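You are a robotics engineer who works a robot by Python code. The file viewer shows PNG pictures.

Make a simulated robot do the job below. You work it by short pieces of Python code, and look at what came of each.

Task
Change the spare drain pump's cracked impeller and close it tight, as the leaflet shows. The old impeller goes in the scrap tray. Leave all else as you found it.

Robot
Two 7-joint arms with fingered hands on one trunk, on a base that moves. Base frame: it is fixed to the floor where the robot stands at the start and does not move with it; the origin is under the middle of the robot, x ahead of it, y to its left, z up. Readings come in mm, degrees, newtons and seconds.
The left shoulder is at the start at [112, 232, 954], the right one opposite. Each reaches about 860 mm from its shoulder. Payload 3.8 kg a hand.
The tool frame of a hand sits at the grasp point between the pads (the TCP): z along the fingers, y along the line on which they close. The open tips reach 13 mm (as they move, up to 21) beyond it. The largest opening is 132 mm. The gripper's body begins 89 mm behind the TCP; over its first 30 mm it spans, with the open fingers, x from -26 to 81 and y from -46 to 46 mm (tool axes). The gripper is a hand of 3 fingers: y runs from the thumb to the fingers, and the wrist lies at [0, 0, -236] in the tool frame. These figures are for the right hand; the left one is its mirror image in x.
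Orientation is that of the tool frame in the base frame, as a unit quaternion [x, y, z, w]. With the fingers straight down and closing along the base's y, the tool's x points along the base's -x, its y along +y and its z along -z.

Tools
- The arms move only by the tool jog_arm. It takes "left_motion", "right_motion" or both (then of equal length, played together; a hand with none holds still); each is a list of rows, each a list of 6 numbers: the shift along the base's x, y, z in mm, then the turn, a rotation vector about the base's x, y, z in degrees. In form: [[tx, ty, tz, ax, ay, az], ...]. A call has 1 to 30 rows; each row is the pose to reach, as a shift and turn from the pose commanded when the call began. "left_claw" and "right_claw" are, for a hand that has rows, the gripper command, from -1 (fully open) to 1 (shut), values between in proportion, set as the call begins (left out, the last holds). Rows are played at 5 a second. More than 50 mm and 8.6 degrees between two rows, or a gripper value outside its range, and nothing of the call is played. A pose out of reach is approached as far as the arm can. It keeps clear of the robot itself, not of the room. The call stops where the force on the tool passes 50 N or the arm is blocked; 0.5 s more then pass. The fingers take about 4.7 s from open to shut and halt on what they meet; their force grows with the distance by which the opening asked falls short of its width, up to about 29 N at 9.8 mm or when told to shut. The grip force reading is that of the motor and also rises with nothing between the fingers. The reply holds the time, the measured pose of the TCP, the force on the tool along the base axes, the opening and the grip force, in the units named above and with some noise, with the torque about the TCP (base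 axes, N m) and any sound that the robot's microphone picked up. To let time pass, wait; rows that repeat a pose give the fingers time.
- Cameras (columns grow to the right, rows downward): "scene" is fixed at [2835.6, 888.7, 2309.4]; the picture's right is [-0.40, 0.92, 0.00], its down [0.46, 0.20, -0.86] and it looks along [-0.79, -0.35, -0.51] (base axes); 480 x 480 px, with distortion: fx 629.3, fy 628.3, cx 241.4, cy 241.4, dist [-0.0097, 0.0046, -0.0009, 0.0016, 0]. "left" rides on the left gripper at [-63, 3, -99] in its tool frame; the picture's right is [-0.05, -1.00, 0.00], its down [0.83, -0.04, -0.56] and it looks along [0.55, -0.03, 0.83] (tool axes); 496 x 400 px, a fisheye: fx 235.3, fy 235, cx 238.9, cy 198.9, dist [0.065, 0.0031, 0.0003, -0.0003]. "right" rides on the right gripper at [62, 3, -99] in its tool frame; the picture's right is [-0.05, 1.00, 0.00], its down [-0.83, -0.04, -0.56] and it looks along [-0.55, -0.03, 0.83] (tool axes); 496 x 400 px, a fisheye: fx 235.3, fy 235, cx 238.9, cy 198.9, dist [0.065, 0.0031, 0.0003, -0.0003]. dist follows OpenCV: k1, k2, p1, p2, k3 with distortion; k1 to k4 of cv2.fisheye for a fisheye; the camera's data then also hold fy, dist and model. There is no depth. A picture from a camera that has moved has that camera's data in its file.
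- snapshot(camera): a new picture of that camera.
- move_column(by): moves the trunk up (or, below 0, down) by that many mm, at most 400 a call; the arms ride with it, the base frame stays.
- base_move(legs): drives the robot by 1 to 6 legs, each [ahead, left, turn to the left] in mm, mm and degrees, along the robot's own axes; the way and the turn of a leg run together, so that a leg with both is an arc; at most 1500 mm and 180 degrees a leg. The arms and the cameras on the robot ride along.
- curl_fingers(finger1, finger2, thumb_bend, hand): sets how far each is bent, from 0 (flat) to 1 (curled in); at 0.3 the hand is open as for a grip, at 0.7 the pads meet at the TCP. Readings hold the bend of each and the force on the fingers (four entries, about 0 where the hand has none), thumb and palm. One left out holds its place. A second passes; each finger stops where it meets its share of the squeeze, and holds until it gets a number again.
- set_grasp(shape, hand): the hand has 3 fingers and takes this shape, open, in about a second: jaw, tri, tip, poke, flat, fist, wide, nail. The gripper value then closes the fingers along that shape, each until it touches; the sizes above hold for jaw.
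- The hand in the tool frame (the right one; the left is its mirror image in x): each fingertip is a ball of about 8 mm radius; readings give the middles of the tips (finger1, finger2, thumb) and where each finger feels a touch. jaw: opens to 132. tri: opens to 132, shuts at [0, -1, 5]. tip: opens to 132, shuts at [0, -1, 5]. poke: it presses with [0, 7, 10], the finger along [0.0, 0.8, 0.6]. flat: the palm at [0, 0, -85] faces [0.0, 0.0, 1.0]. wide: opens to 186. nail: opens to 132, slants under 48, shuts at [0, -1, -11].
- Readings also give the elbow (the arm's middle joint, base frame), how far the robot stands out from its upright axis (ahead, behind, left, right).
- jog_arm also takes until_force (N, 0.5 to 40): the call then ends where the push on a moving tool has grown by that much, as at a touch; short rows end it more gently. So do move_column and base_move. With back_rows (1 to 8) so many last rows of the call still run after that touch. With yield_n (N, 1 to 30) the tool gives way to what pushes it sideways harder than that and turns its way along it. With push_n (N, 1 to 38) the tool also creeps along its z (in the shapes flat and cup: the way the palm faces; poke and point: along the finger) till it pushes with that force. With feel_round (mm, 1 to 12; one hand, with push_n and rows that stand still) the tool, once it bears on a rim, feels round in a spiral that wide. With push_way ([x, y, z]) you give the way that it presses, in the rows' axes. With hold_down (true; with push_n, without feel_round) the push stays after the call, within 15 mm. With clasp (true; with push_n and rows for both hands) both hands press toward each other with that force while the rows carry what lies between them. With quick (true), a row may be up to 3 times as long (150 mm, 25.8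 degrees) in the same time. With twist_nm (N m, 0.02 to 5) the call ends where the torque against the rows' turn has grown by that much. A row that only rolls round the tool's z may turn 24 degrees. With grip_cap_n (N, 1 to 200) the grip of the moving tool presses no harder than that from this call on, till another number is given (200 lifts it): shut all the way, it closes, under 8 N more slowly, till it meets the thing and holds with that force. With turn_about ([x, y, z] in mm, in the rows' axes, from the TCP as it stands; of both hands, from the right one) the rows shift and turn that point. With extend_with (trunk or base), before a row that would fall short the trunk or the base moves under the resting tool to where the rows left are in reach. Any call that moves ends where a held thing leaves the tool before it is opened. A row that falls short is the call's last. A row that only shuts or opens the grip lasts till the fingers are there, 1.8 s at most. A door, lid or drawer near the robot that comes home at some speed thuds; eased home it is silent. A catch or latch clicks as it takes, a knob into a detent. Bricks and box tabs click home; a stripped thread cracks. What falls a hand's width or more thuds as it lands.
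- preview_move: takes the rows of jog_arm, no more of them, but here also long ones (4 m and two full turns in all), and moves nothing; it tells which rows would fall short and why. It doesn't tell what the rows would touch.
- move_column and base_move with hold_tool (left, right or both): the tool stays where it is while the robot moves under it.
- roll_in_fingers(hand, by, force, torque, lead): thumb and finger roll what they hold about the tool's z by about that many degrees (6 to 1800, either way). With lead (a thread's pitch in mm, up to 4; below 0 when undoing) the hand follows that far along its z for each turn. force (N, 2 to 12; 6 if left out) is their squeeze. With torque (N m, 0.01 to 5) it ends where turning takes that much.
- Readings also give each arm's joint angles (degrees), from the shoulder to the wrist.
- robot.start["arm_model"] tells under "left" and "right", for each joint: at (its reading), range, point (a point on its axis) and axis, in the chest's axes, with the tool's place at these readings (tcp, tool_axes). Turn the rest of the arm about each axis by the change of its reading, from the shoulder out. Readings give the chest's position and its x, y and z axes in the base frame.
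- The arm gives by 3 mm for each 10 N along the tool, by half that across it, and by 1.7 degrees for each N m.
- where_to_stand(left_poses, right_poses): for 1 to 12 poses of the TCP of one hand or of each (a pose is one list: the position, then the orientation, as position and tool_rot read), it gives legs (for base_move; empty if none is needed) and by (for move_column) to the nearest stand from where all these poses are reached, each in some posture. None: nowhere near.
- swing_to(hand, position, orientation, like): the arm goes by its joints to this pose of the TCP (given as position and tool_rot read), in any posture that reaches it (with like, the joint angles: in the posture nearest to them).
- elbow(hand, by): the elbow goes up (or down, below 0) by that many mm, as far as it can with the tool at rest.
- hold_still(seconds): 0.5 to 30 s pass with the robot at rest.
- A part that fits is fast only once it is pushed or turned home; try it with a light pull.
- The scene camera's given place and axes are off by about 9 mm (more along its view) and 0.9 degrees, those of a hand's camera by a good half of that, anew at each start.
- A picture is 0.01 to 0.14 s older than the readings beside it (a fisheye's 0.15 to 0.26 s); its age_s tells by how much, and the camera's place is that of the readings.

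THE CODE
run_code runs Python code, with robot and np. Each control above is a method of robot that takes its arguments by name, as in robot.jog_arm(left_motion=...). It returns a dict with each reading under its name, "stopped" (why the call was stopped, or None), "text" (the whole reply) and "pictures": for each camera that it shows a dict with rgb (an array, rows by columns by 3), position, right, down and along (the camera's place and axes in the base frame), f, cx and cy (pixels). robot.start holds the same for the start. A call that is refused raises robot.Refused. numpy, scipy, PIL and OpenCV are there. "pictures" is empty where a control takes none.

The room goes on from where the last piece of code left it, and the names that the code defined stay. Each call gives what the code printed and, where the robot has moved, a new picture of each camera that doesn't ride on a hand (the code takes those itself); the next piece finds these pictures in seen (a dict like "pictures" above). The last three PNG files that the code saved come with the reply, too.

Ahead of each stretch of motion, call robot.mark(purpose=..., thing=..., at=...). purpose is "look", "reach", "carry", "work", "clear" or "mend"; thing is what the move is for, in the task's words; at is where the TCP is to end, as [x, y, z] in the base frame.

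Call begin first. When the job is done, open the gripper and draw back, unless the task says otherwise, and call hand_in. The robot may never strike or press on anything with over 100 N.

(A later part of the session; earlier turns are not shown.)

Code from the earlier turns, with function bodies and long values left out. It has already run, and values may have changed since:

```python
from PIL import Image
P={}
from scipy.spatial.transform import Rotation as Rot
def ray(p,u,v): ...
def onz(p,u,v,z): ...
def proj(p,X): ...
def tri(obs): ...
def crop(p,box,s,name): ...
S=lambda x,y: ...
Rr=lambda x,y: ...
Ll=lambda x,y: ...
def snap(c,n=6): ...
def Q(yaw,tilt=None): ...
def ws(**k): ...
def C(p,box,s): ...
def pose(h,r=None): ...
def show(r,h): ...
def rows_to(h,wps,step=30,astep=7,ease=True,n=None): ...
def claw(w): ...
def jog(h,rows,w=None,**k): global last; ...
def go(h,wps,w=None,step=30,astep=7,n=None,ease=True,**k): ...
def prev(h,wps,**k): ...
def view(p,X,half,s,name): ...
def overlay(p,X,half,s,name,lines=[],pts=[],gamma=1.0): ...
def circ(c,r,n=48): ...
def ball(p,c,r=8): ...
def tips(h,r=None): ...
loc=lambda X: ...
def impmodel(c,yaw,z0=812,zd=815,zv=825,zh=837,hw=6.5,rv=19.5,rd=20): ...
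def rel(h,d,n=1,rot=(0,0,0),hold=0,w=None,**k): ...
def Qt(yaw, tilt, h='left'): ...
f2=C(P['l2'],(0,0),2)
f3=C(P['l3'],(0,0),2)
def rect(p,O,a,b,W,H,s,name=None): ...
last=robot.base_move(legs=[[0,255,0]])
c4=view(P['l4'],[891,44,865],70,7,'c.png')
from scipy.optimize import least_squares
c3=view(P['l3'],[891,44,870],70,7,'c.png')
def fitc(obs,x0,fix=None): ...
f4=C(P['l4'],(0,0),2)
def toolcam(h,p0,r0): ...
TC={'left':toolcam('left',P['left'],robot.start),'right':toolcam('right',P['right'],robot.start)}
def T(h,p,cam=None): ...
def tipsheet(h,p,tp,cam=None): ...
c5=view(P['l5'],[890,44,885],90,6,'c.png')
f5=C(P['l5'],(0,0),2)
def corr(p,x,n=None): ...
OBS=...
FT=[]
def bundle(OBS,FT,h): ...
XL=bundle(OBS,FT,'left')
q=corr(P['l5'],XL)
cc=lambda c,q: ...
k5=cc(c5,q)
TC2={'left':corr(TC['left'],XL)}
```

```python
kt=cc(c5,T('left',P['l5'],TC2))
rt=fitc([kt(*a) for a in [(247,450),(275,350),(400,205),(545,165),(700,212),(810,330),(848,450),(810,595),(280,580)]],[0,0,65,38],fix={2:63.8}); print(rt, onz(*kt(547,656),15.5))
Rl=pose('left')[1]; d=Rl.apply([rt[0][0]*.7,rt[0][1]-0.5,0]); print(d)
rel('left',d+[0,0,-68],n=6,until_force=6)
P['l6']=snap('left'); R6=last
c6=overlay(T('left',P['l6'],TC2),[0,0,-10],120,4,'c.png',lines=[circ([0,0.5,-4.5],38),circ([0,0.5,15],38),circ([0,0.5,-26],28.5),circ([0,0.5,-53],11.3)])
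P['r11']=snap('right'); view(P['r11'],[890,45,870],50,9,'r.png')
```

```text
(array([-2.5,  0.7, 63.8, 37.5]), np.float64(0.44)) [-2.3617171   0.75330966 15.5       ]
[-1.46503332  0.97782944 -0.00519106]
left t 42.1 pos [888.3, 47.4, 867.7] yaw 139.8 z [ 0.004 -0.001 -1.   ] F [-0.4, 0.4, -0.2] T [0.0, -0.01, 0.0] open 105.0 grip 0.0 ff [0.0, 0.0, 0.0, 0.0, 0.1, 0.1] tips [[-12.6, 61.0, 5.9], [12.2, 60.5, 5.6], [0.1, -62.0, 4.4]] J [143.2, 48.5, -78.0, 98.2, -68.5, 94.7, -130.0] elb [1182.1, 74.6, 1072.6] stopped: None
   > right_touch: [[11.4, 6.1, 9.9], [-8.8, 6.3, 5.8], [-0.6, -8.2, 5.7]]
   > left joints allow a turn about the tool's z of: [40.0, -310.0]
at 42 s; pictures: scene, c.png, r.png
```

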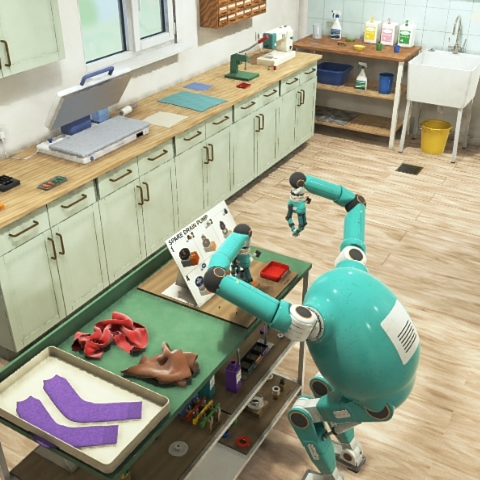

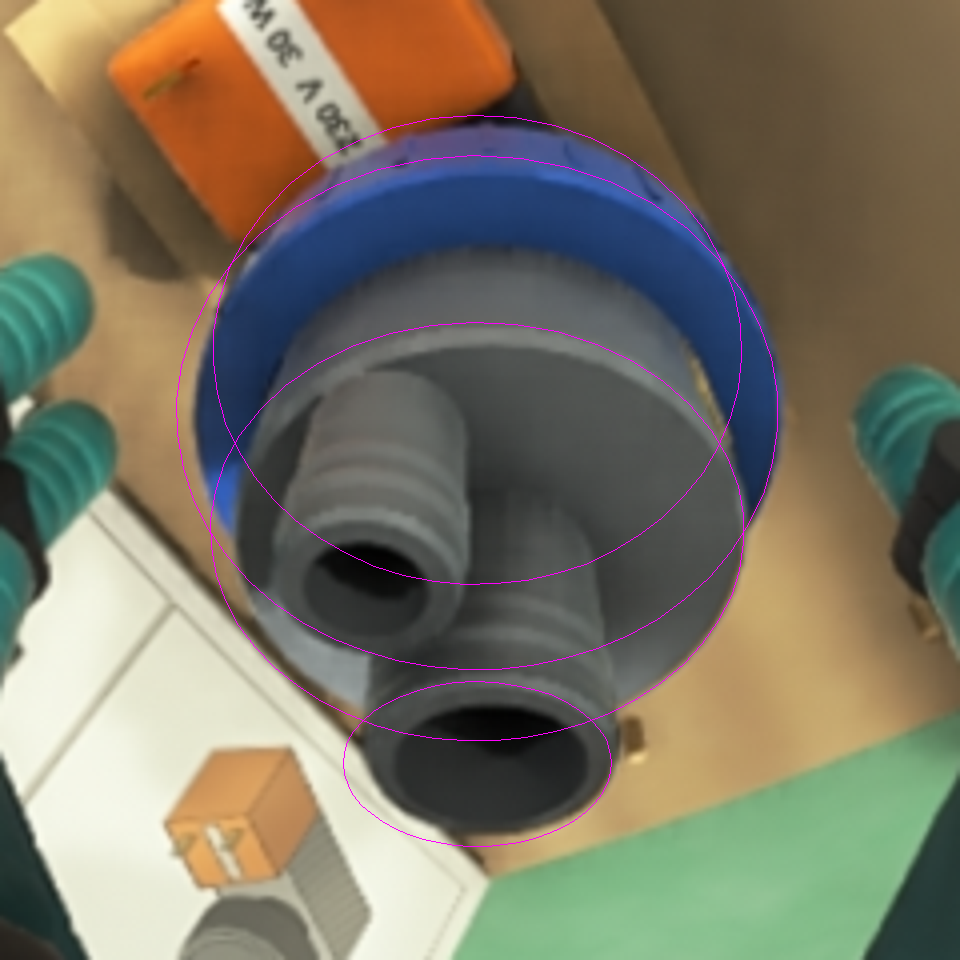

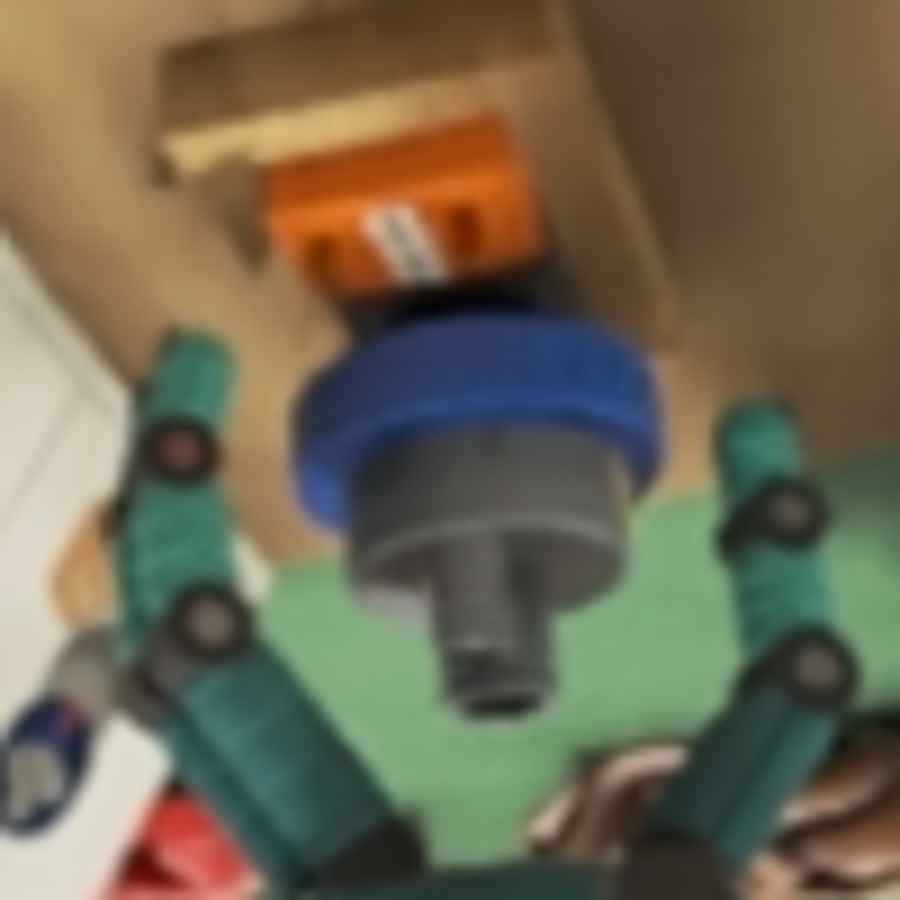

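```python
ringp=[(195,420),(215,320),(290,232),(390,185),(490,173),(600,190),(700,248),(765,335),(784,420),(770,490),(205,490)]
for z in (-4,-2,0): print(z,fitc([c6(*a) for a in ringp],[0,0,z,38],fix={2:z}), 'l5',fitc([kt(*a) for a in [(247,450),(275,350),(400,205),(545,165),(700,212),(810,330),(848,450),(810,595),(280,580)]],[0,0,z+68,38],fix={2:z+68}))
for z in (-53,-51,-49): print('bore',fitc([c6(*a) for a in [(394,765),(490,706),(589,762),(492,826),(420,725),(562,723)]],[0,0,z,8],fix={2:z}),'l5',fitc([kt(*a) for a in [(458,655),(547,578),(637,655),(548,735)]],[0,0,z+68,8],fix={2:z+68}))
w6=cc(c6,P['l6'])
OBS['inlet'].append(w6(491,769)); OBS['outlet'].append(w6(366,592)); OBS['blockBR'].append(w6(5,32)); OBS['pin1'].append(w6(637,754)); OBS['leafBF'].append(w6(492,880))
XL=bundle(OBS,FT,'left')
print(onz(corr(TC['left'],XL),*c6(491,769)[1:],-52))
```

```text
-4 (array([ 1.2, -0.9, -4. , 37.5]), np.float64(0.21)) l5 (array([-2.4,  0.7, 64. , 37.6]), np.float64(0.44))
-2 (array([ 2.5, -1. , -2. , 38.2]), np.float64(0.22)) l5 (array([-1.7,  0.7, 66. , 38. ]), np.float64(0.45))
0 (array([ 3.9, -1.1, -0. , 39. ]), np.float64(0.22)) l5 (array([-0.9,  0.6, 68. , 38.5]), np.float64(0.46))
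bore (array([ -0.4,  -0.7, -53. ,   8.2]), np.float64(0.03)) l5 (array([-2.3,  0.7, 15. ,  8.4]), np.float64(0.03))
bore (array([  2.2,  -0.9, -51. ,   8.6]), np.float64(0.03)) l5 (array([-1.3,  0.6, 17. ,  8.5]), np.float64(0.03))
bore (array([  4.8,  -1.1, -49. ,   8.9]), np.float64(0.03)) l5 (array([-0.2,  0.6, 19. ,  8.7]), np.float64(0.03))
cam [-1.09  0.69 -3.94  0.07  0.27  0.03] +- [0.97 1.02 0.85 0.23 0.28 0.24] rms 0.45
inlet [889.1  45.9 919.4] [1.  1.  1.3]
outlet [869.3  48.5 915.6] [1.  1.  1.4]
blockFL [940.1  79.8 828.1] [1.2 1.2 2. ]
blockBR [803.9  18.4 828.5] [1.1 1.1 1.8]
pin1 [1.0153e+03 6.0000e-01 8.1680e+02] [1.6 1.6 2.3]
leafBF [1049.4  -71.6  810.3] [2.  2.2 2.7]
view noise [[-0.4, -0.3, 0.4, -0.0, 0.0, 0.0], [-0.3, 0.1, -0.0, 0.0, 0.1, -0.1], [1.7, 0.3, -0.1, 0.0, -0.1, -0.1], [-0.4, 0.7, -0.4, 0.0, 0.1, 0.3], [0.2, -1.1, 0.0, -0.0, -0.0, 0.0]]
[  0.89226807  -0.59699024 -52.        ]
at 42 s; pictures: none, as the robot has not moved
```

```python
TC2={'left':corr(TC['left'],XL)}
d=pose('left')[1].apply([1.0,-1.2,0])
rel('left',d,n=1,hold=3,w=0,grip_cap_n=200)
P['l7']=snap('left',3)
c7=overlay(T('left',P['l7'],TC2),[0,0,-10],120,4,'c.png',lines=[circ([0,0.5,-3.7],37.7),circ([0,0.5,-52],8.4)])
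```

```text
left t 43.3 pos [888.5, 46.5, 868.3] yaw 139.8 z [ 0.004 -0.001 -1.   ] F [-0.7, -0.1, 1.4] T [0.0, -0.01, -0.02] open 86.1 grip 0.1 ff [0.1, 0.0, 0.0, 0.0, 0.0, 0.0] tips [[-12.2, 48.0, 4.7], [11.5, 48.6, 4.9], [-0.1, -52.5, 4.1]] J [143.1, 48.7, -78.0, 98.4, -68.5, 94.7, -130.1] elb [1184.2, 73.3, 1068.2] stopped: None
   > left_mean force: [0.1, -0.1, -0.13]
   > right_mean force: [-0.08, -0.19, -0.52]
   > right_touch: [[11.6, 6.5, 9.9], [-9.1, 5.9, 6.6], [-0.8, -7.0, 6.1]]
   > left joints allow a turn about the tool's z of: [40.0, -310.0]
at 43 s; pictures: scene, c.png
```

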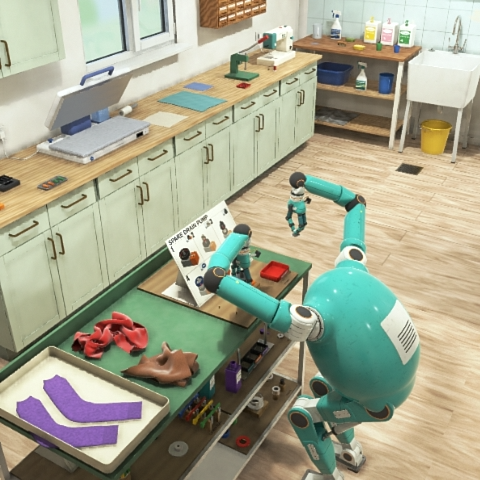

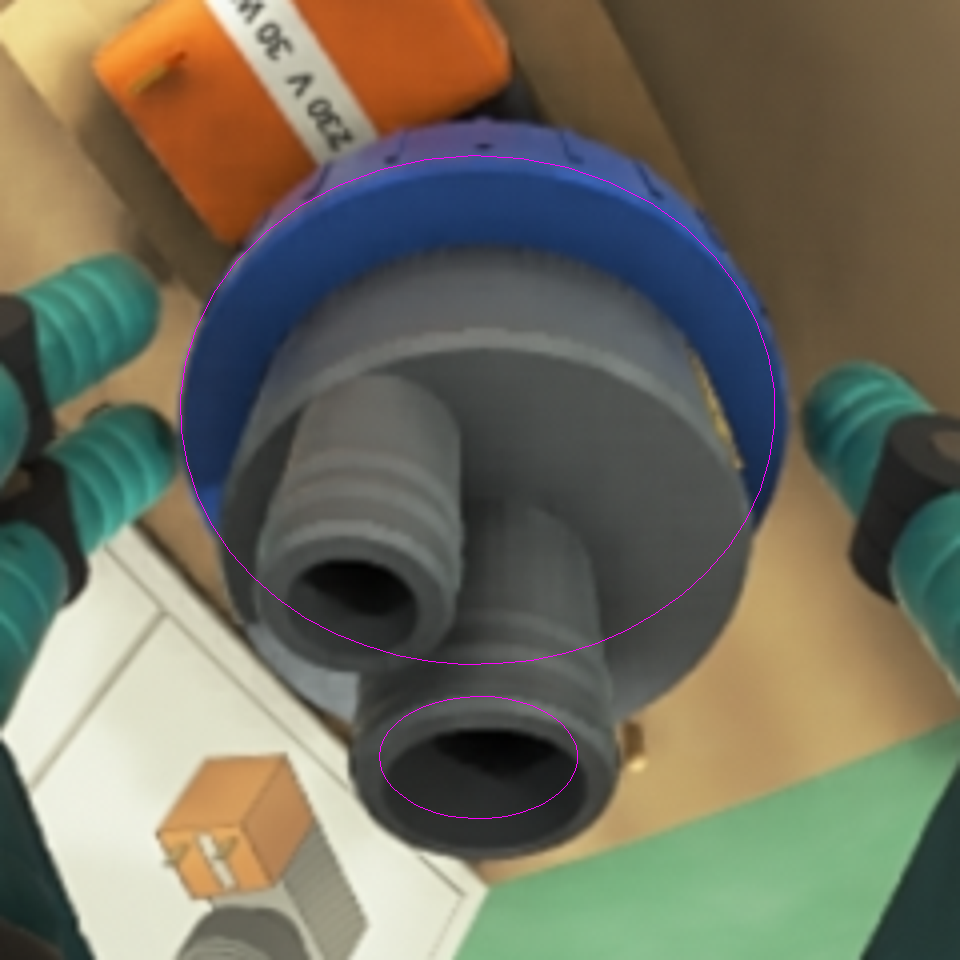

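```python
ringp=[(180,420),(200,320),(280,228),(380,182),(485,170),(600,188),(700,245),(768,335),(790,420),(775,500),(195,495)]
for z in (-7,-5,-3): print(z,fitc([c7(*a) for a in ringp],[0,0,z,38],fix={2:z}))
for z in (-56,-54,-52): print('bore',fitc([c7(*a) for a in [(385,790),(484,729),(585,788),(486,851)]],[0,0,z,8],fix={2:z}))
last=robot.hold_still(seconds=1.0); show(last,'left')
P['l8']=snap('left',3); R8=last
c8=overlay(T('left',P['l8'],TC2),[0,0,-10],120,4,'c.png',lines=[circ([0,0.5,-3.7],37.7),circ([0,0.5,-52],8.4)])
P['r11']=snap('right'); view(P['r11'],[890,45,870],50,9,'r.png')
```

```text
-7 (array([ 0.3, -0.2, -7. , 37.7]), np.float64(0.33))
-5 (array([ 1.6, -0.3, -5. , 38.5]), np.float64(0.34))
-3 (array([ 3. , -0.4, -3. , 39.3]), np.float64(0.34))
bore (array([ -0.7,   0. , -56. ,   8.3]), np.float64(0.11))
bore (array([  2. ,  -0.1, -54. ,   8.6]), np.float64(0.11))
bore (array([  4.7,  -0.3, -52. ,   9. ]), np.float64(0.12))
left t 44.8 pos [888.5, 46.6, 868.0] yaw 139.8 z [ 0.004 -0.001 -1.   ] F [-0.1, 0.7, 0.2] T [0.0, 0.03, 0.0] open 65.2 grip 29.2 ff [15.0, 14.8, 0.0, 0.1, 29.3, 0.0] tips [[-11.4, 39.8, 5.0], [12.1, 39.9, 5.2], [-0.8, -41.7, 4.3]] J [143.1, 48.7, -78.0, 98.4, -68.5, 94.6, -130.1] elb [1186.2, 72.4, 1067.3] stopped: None
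   > left_mean force: [-0.06, -0.32, -0.09]
   > left_touch: [[-9.1, 36.3, 5.0], [9.8, 36.3, 5.2], [0.2, -36.9, 3.2]]
   > right_mean force: [-0.02, -0.24, -0.31]
   > right_touch: [[11.9, 6.2, 10.7], [-9.6, 6.9, 6.2], [-0.3, -8.2, 6.2]]
at 45 s; pictures: scene, c.png, r.png
```

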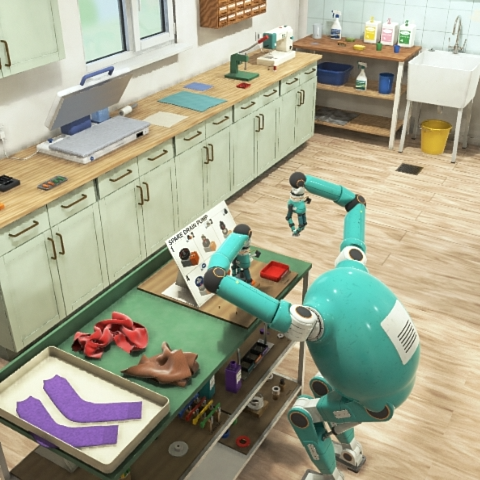

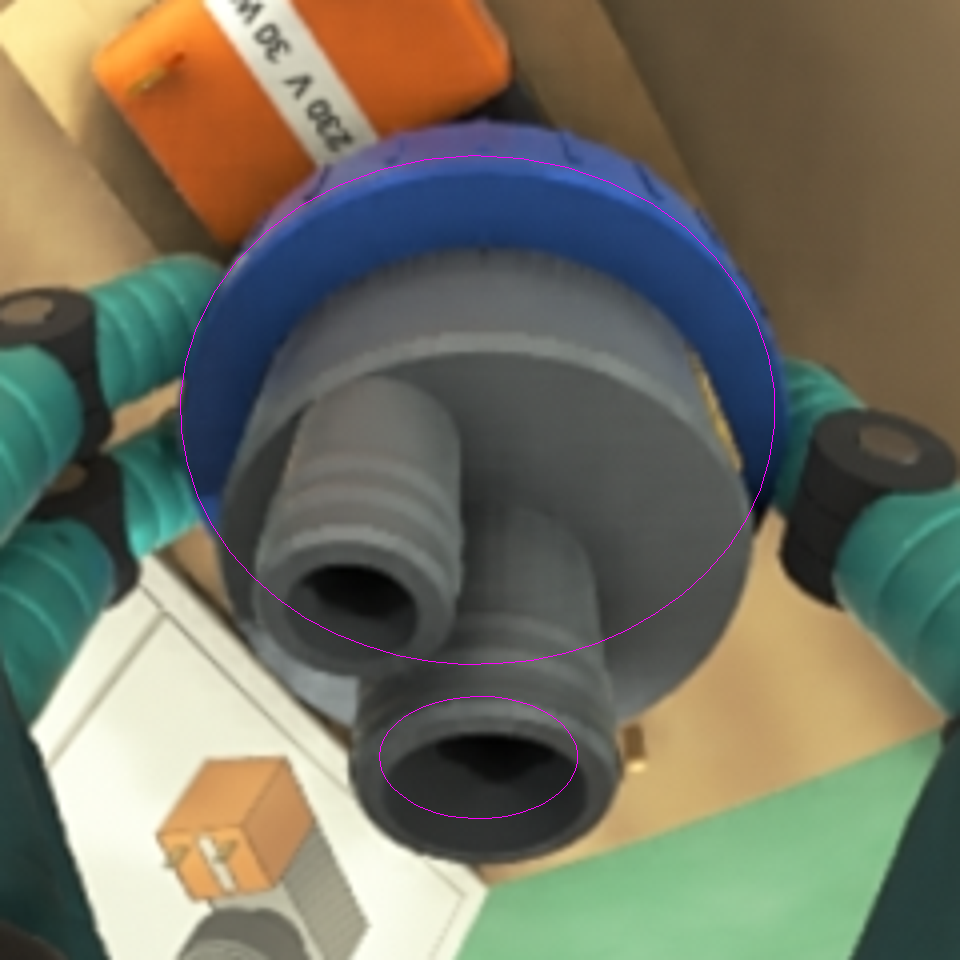

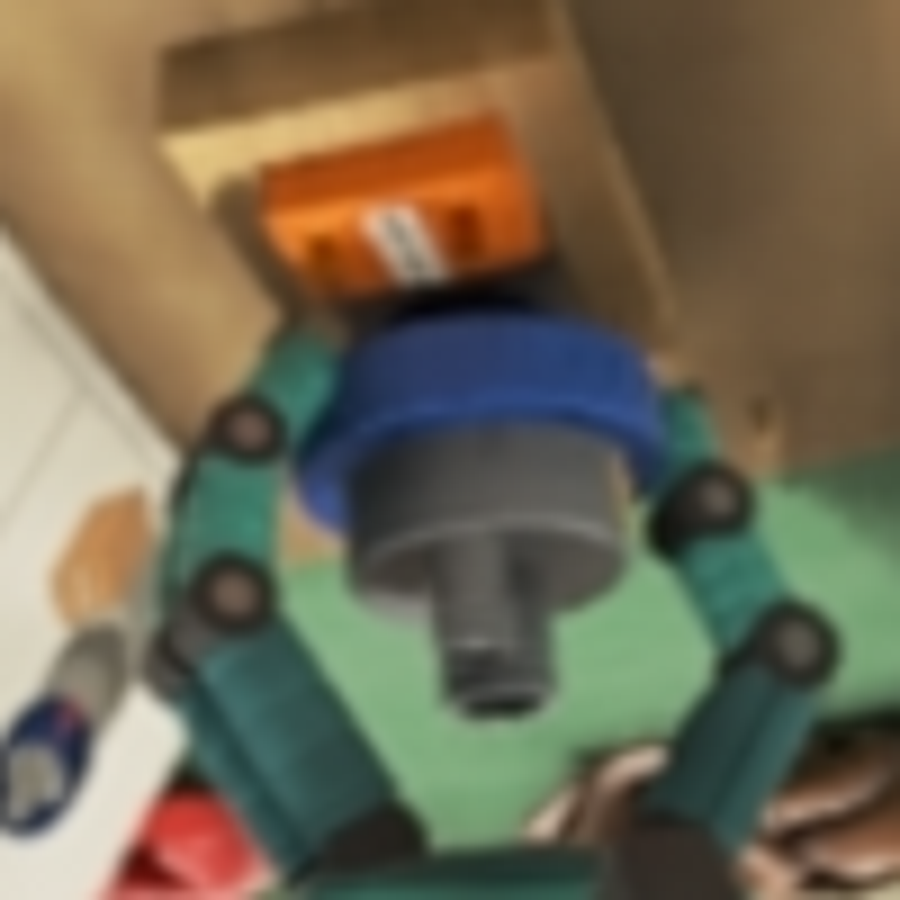

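```python
robot.mark(purpose='work',thing='blue ring of the pump (unscrew)',at=[888.5,46.5,872])
rel('left',[0,0,0.1],n=6,rot=[0,0,24],hold=2,twist_nm=2.0)
P['l9']=snap('left',3)
c9=overlay(T('left',P['l9'],TC2),[0,0,-10],120,4,'c.png',lines=[circ([0.3,-.2,-7],37.7),circ([0.3,0,-55.5],8.4)])
```

```text
left t 46.5 pos [888.4, 46.9, 868.1] yaw 163.9 z [ 0.004 -0.001 -1.   ] F [0.7, -0.1, -0.3] T [-0.01, 0.01, 0.01] open 65.2 grip 29.4 ff [15.4, 15.2, 0.0, 0.0, 29.7, 0.1] tips [[-11.4, 39.8, 5.0], [12.1, 39.9, 5.2], [-0.8, -41.7, 4.3]] J [144.5, 49.0, -79.8, 98.5, -67.6, 93.4, -106.3] elb [1182.5, 76.8, 1073.0] stopped: None
   > left_mean force: [0.97, -1.02, -0.2]
   > left_touch: [[-10.1, 37.2, 5.5], [9.0, 35.8, 5.1], [0.2, -37.0, 3.3]]
   > right_mean force: [-0.16, -0.18, -0.22]
   > right_touch: [[12.8, 5.9, 10.5], [-9.0, 7.5, 5.8], [0.5, -8.6, 5.7]]
   > left joints allow a turn about the tool's z of: [70.0, -290.0]
at 47 s; pictures: scene, c.png
```

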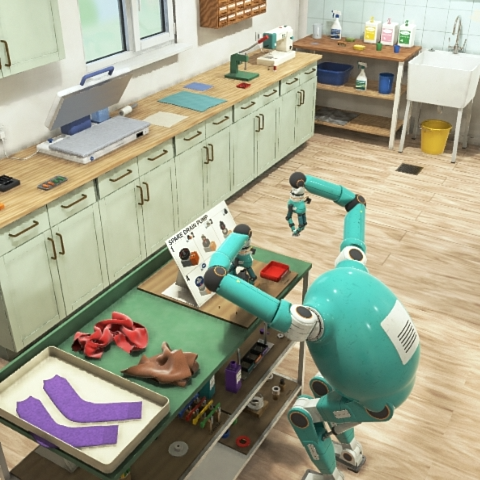

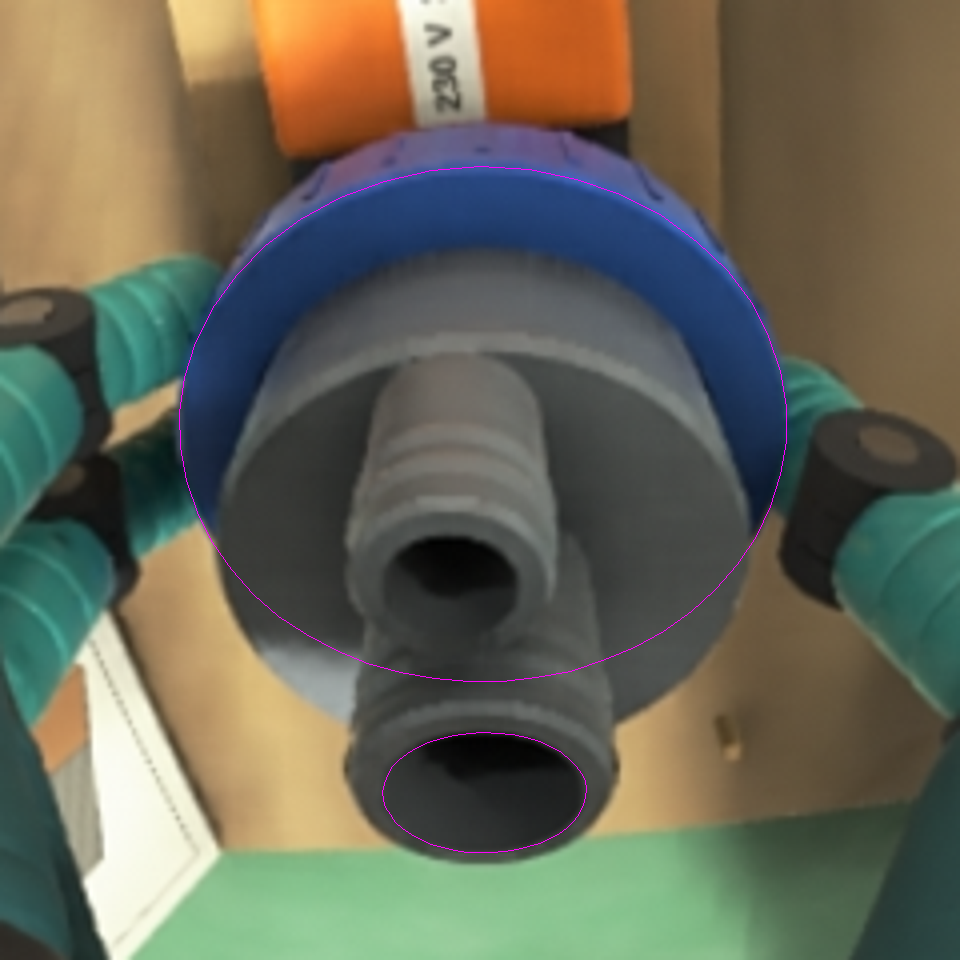

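```python
def mean_f(r,h): 
    return np.array(r.get(h+'_mean force',r[h+'_contact_force']))
rel('left',[0,0,0.8],n=12,rot=[0,0,96],hold=3,twist_nm=0.8)
P['l10']=snap('left',3)
c10=overlay(T('left',P['l10'],TC2),[0,0,-10],120,4,'c.png',lines=[circ([0.3,-.2,-7],37.7),circ([0.3,0,-55.5],8.4)])
P['r12']=snap('right'); view(P['r12'],[890,45,870],50,9,'r.png')
```

```text
left t 49.6 pos [889.8, 47.5, 868.0] yaw -99.8 z [ 0.002  0.001 -1.   ] F [0.8, -2.7, -0.3] T [0.01, 0.0, -0.03] open 65.1 grip 29.1 ff [16.7, 15.5, 0.0, 0.0, 29.8, 0.0] tips [[-11.4, 39.8, 5.0], [11.7, 40.2, 5.2], [-0.8, -41.7, 4.3]] J [153.5, 49.6, -92.1, 98.4, -60.9, 85.8, -13.9] elb [1184.6, 93.0, 1114.7] stopped: None
   > left_mean force: [1.66, -2.88, -0.59]
   > left_touch: [[-10.2, 36.0, 4.9], [9.4, 36.2, 4.7], [0.0, -37.1, 3.4]]
   > right_mean force: [-0.17, -0.14, -0.26]
   > right_touch: [[11.8, 6.0, 10.1], [-9.3, 6.8, 6.0], [0.1, -7.8, 6.0]]
   > left joints allow a turn about the tool's z of: [160.0, -190.0]
at 50 s; pictures: scene, c.png, r.png
```

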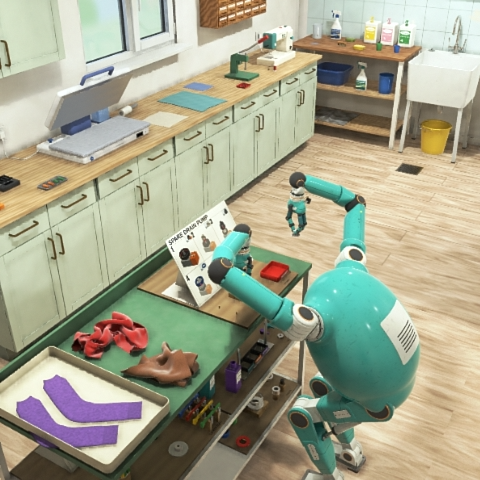

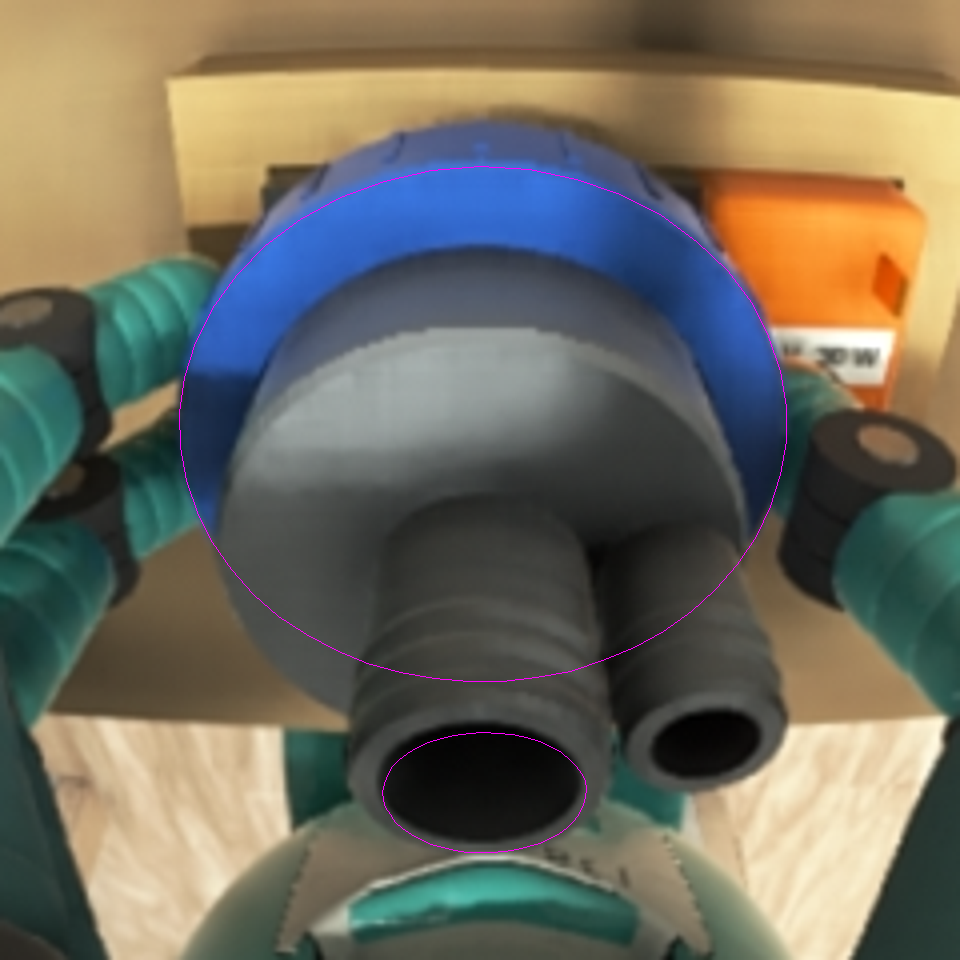

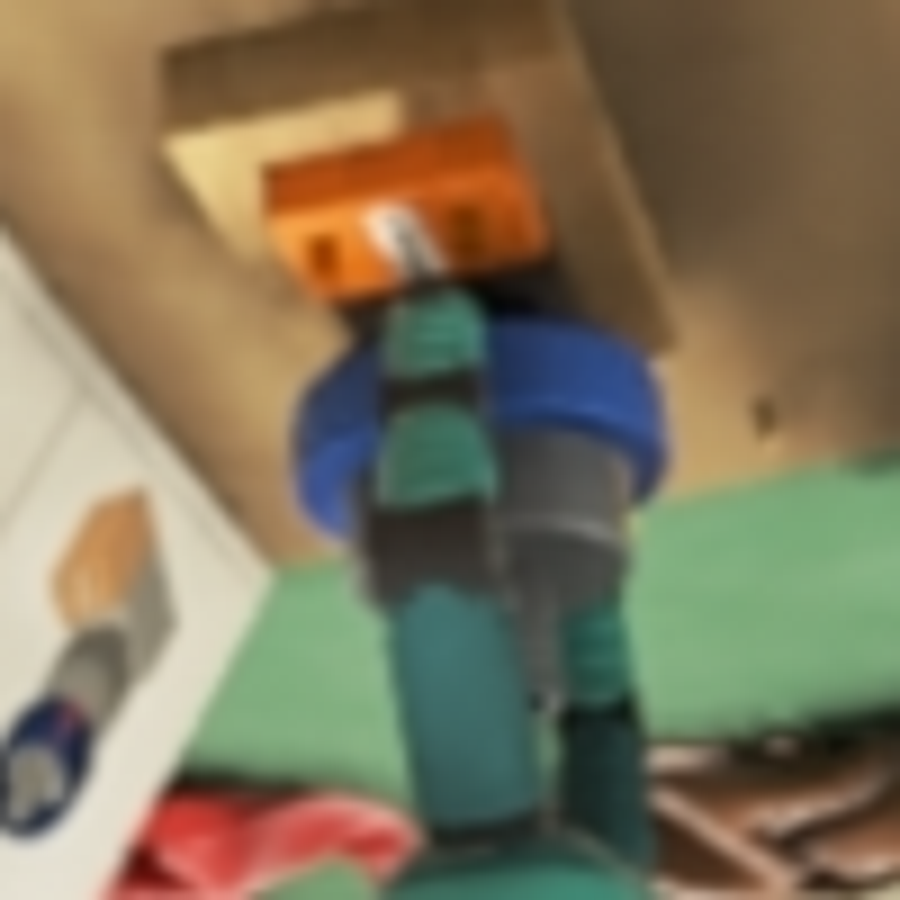

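```python
turned=120
def ease_xy(h):
    f=mean_f(last,h); return np.array([f[0],f[1],0])*0.15
for k,(a,dz) in enumerate([(88,1.05),(84,0.7)]):
    rel('left',ease_xy('left')+[0,0,dz],n=11,rot=[0,0,a],hold=3,twist_nm=0.8); turned+=a
    P['l11']=snap('left',3)
    overlay(T('left',P['l11'],TC2),[0,0,-10],120,3,'c%d.png'%k,lines=[circ([0.3,-.2,-7],37.7),circ([0.3,0,-55.5+turned/120],8.4)])
    if last['stopped'] or mean_f(last,'left')[2]>-0.6: break
print(turned)
```

```text
left t 52.5 pos [889.1, 47.2, 866.8] yaw -11.9 z [ 0.002  0.002 -1.   ] F [2.9, -0.4, -1.2] T [0.02, 0.01, -0.06] open 65.1 grip 28.6 ff [16.1, 15.1, 0.0, 0.0, 29.4, 0.0] tips [[-11.4, 39.8, 5.0], [11.7, 40.2, 4.7], [-0.8, -41.7, 4.3]] J [154.1, 49.5, -93.0, 98.3, -60.5, 85.3, 73.7] elb [1186.6, 96.1, 1114.7] stopped: None
   > left_mean force: [1.99, 0.42, -0.94]
   > left_touch: [[-10.2, 35.9, 5.1], [10.0, 35.2, 4.9], [0.0, -36.9, 4.2]]
   > right_mean force: [0.3, -0.1, 0.06]
   > right_touch: [[11.0, 6.3, 8.2], [-8.9, 7.2, 6.1], [-1.2, -6.5, 5.0]]
   > left joints allow a turn about the tool's z of: [250.0, -100.0]
left t 55.4 pos [889.9, 48.0, 869.6] yaw 72.3 z [ 0.     0.003 -1.   ] F [-0.7, 0.1, -2.4] T [-0.01, -0.02, 0.01] open 65.1 grip 28.8 ff [15.5, 15.2, 0.1, 0.0, 29.6, 0.0] tips [[-11.4, 39.8, 5.0], [11.7, 40.2, 4.7], [-0.8, -41.7, 4.3]] J [155.4, 49.6, -94.6, 98.4, -59.4, 84.2, 157.1] elb [1183.1, 97.3, 1120.5] stopped: None
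   > left_mean force: [-0.42, 0.44, -3.01]
   > left_touch: [[-10.1, 35.8, 4.9], [9.9, 36.3, 5.4], [-0.3, -36.9, 4.5]]
   > right_mean force: [0.01, 0.15, -0.34]
   > right_touch: [[11.5, 7.3, 9.9], [-9.6, 7.1, 6.4], [-1.6, -7.2, 4.4]]
   > left joints allow a turn about the tool's z of: [340.0, -20.0]
292
at 55 s; pictures: scene, c0.png, c1.png
```

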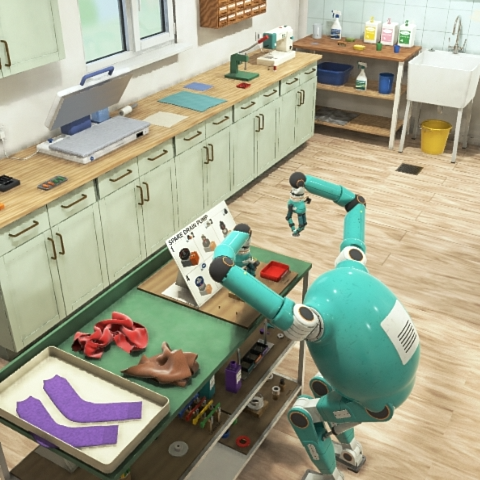

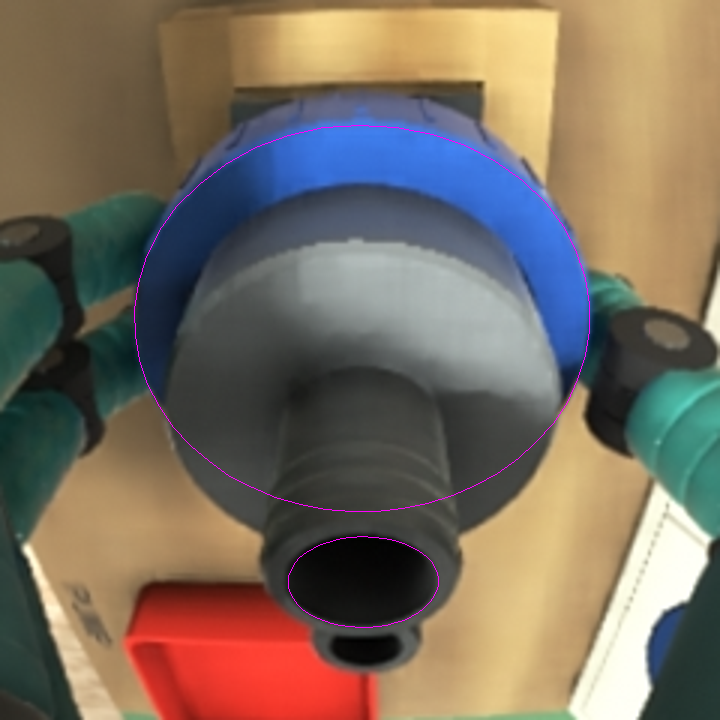

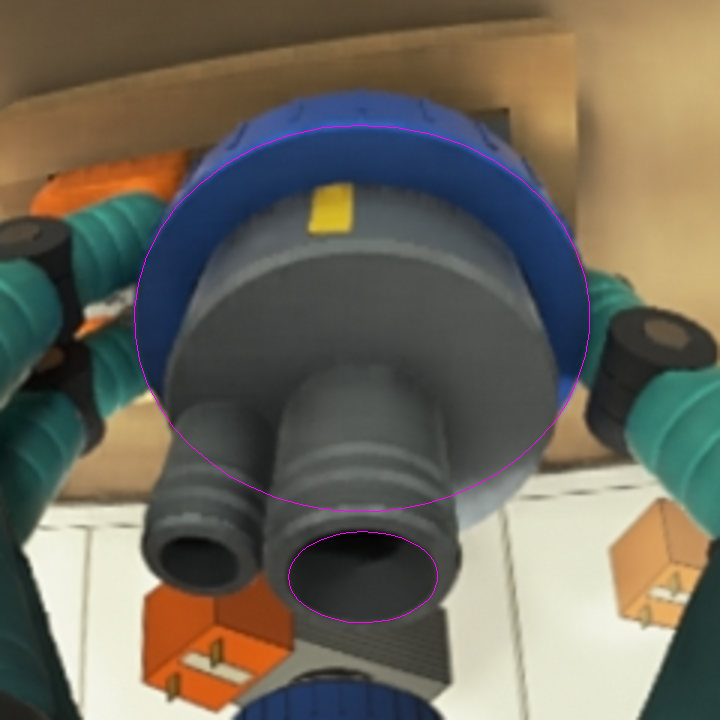

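```python
def roll_back(h,ang,dz=0,w=87,wait=5):
    n=int(np.ceil(abs(ang)/19)); rows=[[0,0,dz,0,0,0]]*wait
    for i in range(1,n+1):
        s=i/n; s=s-0.2*np.sin(2*np.pi*s)/(2*np.pi); rows.append([0,0,dz,0,0,ang*s])
    return jog(h,rows,w=w)
roll_back('left',-312,dz=-0.4)
rel('left',[0,0,0],n=1,hold=6,w=0)
P['l12']=snap('left',3)
overlay(T('left',P['l12'],TC2),[0,0,-10],120,3,'c.png',lines=[circ([0.3,-.2,-7],37.7),circ([0.3,0,-55.5+turned/120],8.4)])
```

```text
left t 61.3 pos [890.2, 48.3, 869.7] yaw 119.7 z [-0.002  0.001 -1.   ] F [0.2, -0.2, -0.5] T [0.04, -0.01, -0.01] open 83.4 grip 0.1 ff [0.0, 0.1, 0.0, 0.0, 0.1, 0.0] tips [[-12.2, 50.8, 4.9], [11.0, 50.8, 5.4], [0.1, -52.3, 4.2]] J [135.2, 46.5, -66.3, 98.5, -74.1, 102.5, -147.2] elb [1179.7, 61.4, 1034.5] stopped: None
   > right_touch: [[11.9, 7.0, 8.8], [-9.1, 7.4, 6.2], [-0.6, -6.5, 5.4]]
   > left joints allow a turn about the tool's z of: [20.0, -330.0]
left t 63.8 pos [890.2, 48.1, 869.8] yaw 119.9 z [-0.001 -0.002 -1.   ] F [0.1, -0.9, 0.8] T [-0.02, -0.02, -0.04] open 65.2 grip 28.7 ff [14.5, 14.7, 0.0, 0.0, 28.5, 0.1] tips [[-11.8, 41.8, 4.8], [12.3, 40.9, 4.7], [0.2, -41.1, 3.6]] J [135.2, 46.5, -66.3, 98.5, -74.1, 102.5, -147.1] elb [1179.7, 61.4, 1034.5] stopped: None
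   > left_mean force: [-0.22, -0.14, -0.18]
   > left_touch: [[-8.8, 37.4, 4.8], [10.0, 35.5, 5.4], [0.3, -36.6, 4.3]]
   > right_mean force: [-0.12, 0.0, 0.03]
   > right_touch: [[11.9, 7.0, 8.7], [-9.4, 7.3, 6.7], [-0.2, -8.2, 6.0]]
   > left joints allow a turn about the tool's z of: [20.0, -330.0]
at 64 s; pictures: scene, c.png
```

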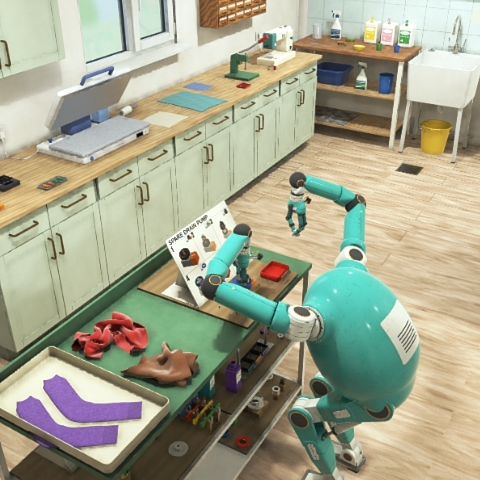

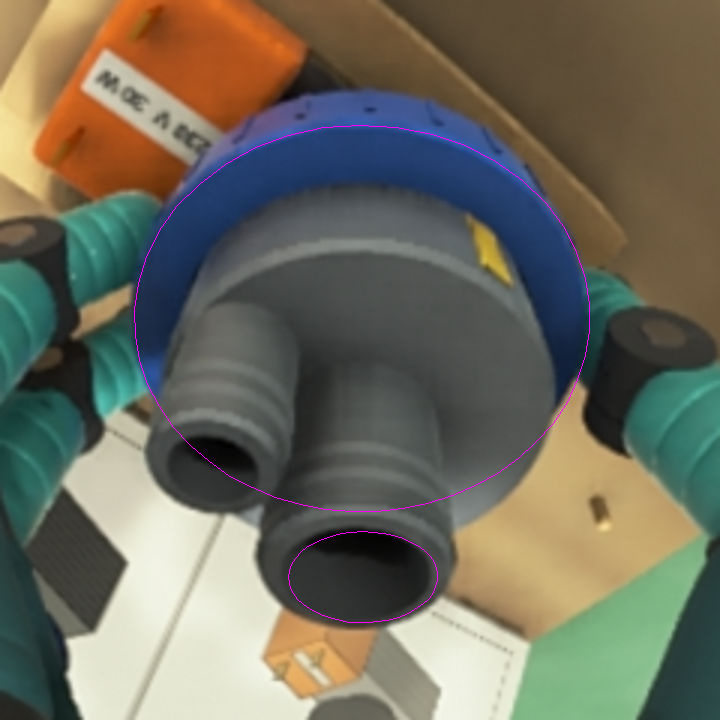

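```python
extra=0.8; free=0; zs=0
for k in range(3):
    a=100; dz=a/120+extra; zs+=dz
    rel('left',ease_xy('left')+[0,0,dz],n=12,rot=[0,0,a],hold=2,twist_nm=0.8); turned+=a
    fz=mean_f(last,'left')[2]; print('turned',turned,'fz',fz,'zs',zs)
    P['l13']=snap('left',3)
    overlay(T('left',P['l13'],TC2),[0,0,-10],120,3,'c%d.png'%k,lines=[circ([0.3,-.2,-7],37.7),circ([0.3,0,-55.5+turned/120],8.4)])
    if last['stopped'] or fz>-0.7: break
    extra=np.clip((fz+2)*0.3,-.5,.5)
```

```text
left t 66.7 pos [889.3, 47.6, 870.4] yaw -139.8 z [ 0.001 -0.002 -1.   ] F [-1.0, 0.1, -2.5] T [0.01, -0.01, -0.07] open 65.1 grip 28.9 ff [14.8, 14.9, 0.1, 0.0, 29.8, 0.0] tips [[-11.8, 41.8, 4.8], [12.3, 40.9, 4.7], [0.2, -41.1, 3.6]] J [142.6, 48.6, -76.5, 98.2, -68.8, 95.8, -49.4] elb [1184.6, 74.4, 1066.0] stopped: None
   > left_mean force: [-0.86, -0.21, -2.84]
   > left_touch: [[-8.4, 36.9, 5.6], [10.2, 35.8, 4.7], [0.5, -36.5, 3.9]]
   > right_mean force: [-0.16, -0.32, -0.09]
   > right_touch: [[11.8, 6.5, 9.3], [-9.0, 7.2, 5.9], [-0.2, -7.7, 5.7]]
   > left joints allow a turn about the tool's z of: [120.0, -230.0]
turned 392 fz -2.84 zs 1.6333333333333333
left t 69.6 pos [888.9, 45.6, 871.8] yaw -40.0 z [ 0.002 -0.001 -1.   ] F [-1.1, -0.2, 0.2] T [0.04, 0.0, 0.0] open 65.1 grip 28.6 ff [14.9, 15.3, 0.1, 0.0, 30.3, 0.0] tips [[-11.8, 41.8, 4.8], [12.3, 40.9, 4.7], [0.2, -41.1, 3.6]] J [151.9, 49.7, -89.4, 98.2, -62.2, 87.6, 46.8] elb [1187.6, 89.9, 1106.0] stopped: None
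   > left_mean force: [-1.14, -1.32, -0.36]
   > left_touch: [[-8.6, 36.4, 5.6], [9.7, 35.9, 5.8], [0.2, -36.8, 3.5]]
   > right_mean force: [-0.4, 0.01, -0.17]
   > right_touch: [[11.5, 6.8, 8.7], [-8.5, 6.8, 6.3], [-1.7, -6.7, 5.5]]
   > left joints allow a turn about the tool's z of: [220.0, -130.0]
turned 492 fz -0.36 zs 2.214666666666667
at 70 s; pictures: scene, c0.png, c1.png
```

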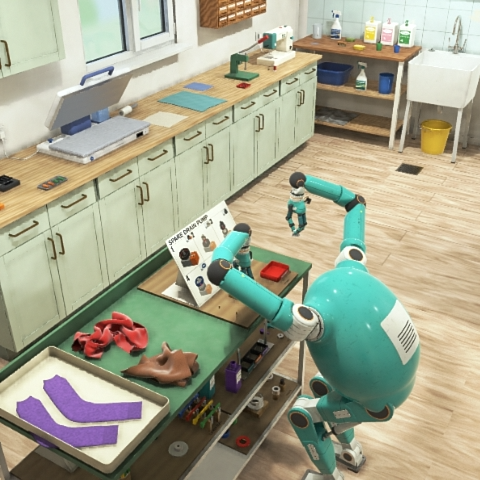

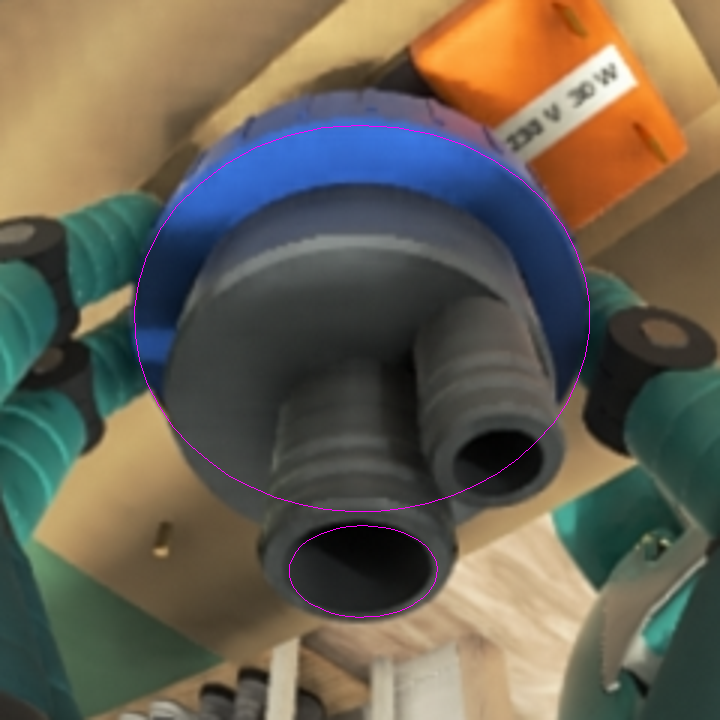

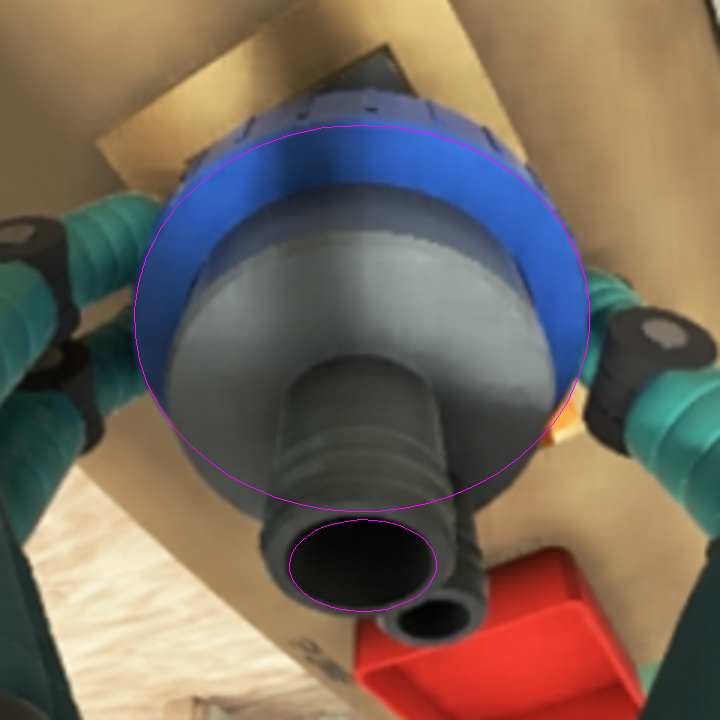

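```python
rel('left',ease_xy('left')+[0,0,4],n=5,hold=2,until_force=2.0)
P['l14']=snap('left',3)
overlay(T('left',P['l14'],TC2),[0,0,-10],120,3,'c.png',lines=[circ([0.3,-.2,-7],37.7),circ([0.3,0,-55.5+turned/120],8.4)])
P['r13']=snap('right'); view(P['r13'],[890,45,870],50,9,'r.png')
```

```text
left t 70.6 pos [888.9, 45.6, 871.8] yaw -39.9 z [ 0.003  0.001 -1.   ] F [-0.8, 0.2, -0.6] T [0.04, 0.0, 0.01] open 65.1 grip 29.1 ff [14.7, 15.4, 0.0, 0.0, 30.2, 0.0] tips [[-11.8, 41.8, 4.8], [12.3, 40.9, 4.7], [0.2, -41.1, 3.6]] J [151.8, 49.7, -89.4, 98.2, -62.2, 87.7, 46.7] elb [1187.6, 89.9, 1106.0] stopped: stopped in row 2 (left hand): the force on the tool changed by as much as was asked; the commanded pose now lies on the row's line, as far along as the tool got
   > left_touch: [[-9.5, 36.7, 5.0], [9.7, 35.4, 5.5], [0.2, -36.7, 4.0]]
   > right_touch: [[11.2, 6.7, 9.2], [-8.4, 7.4, 6.5], [-0.7, -6.4, 6.3]]
   > left joints allow a turn about the tool's z of: [220.0, -130.0]
   > stopped in row 2 (left hand): the force on the tool changed by as much as was asked; the commanded pose now lies on the row's line, as far along as the tool got
at 71 s; pictures: scene, c.png, r.png
```

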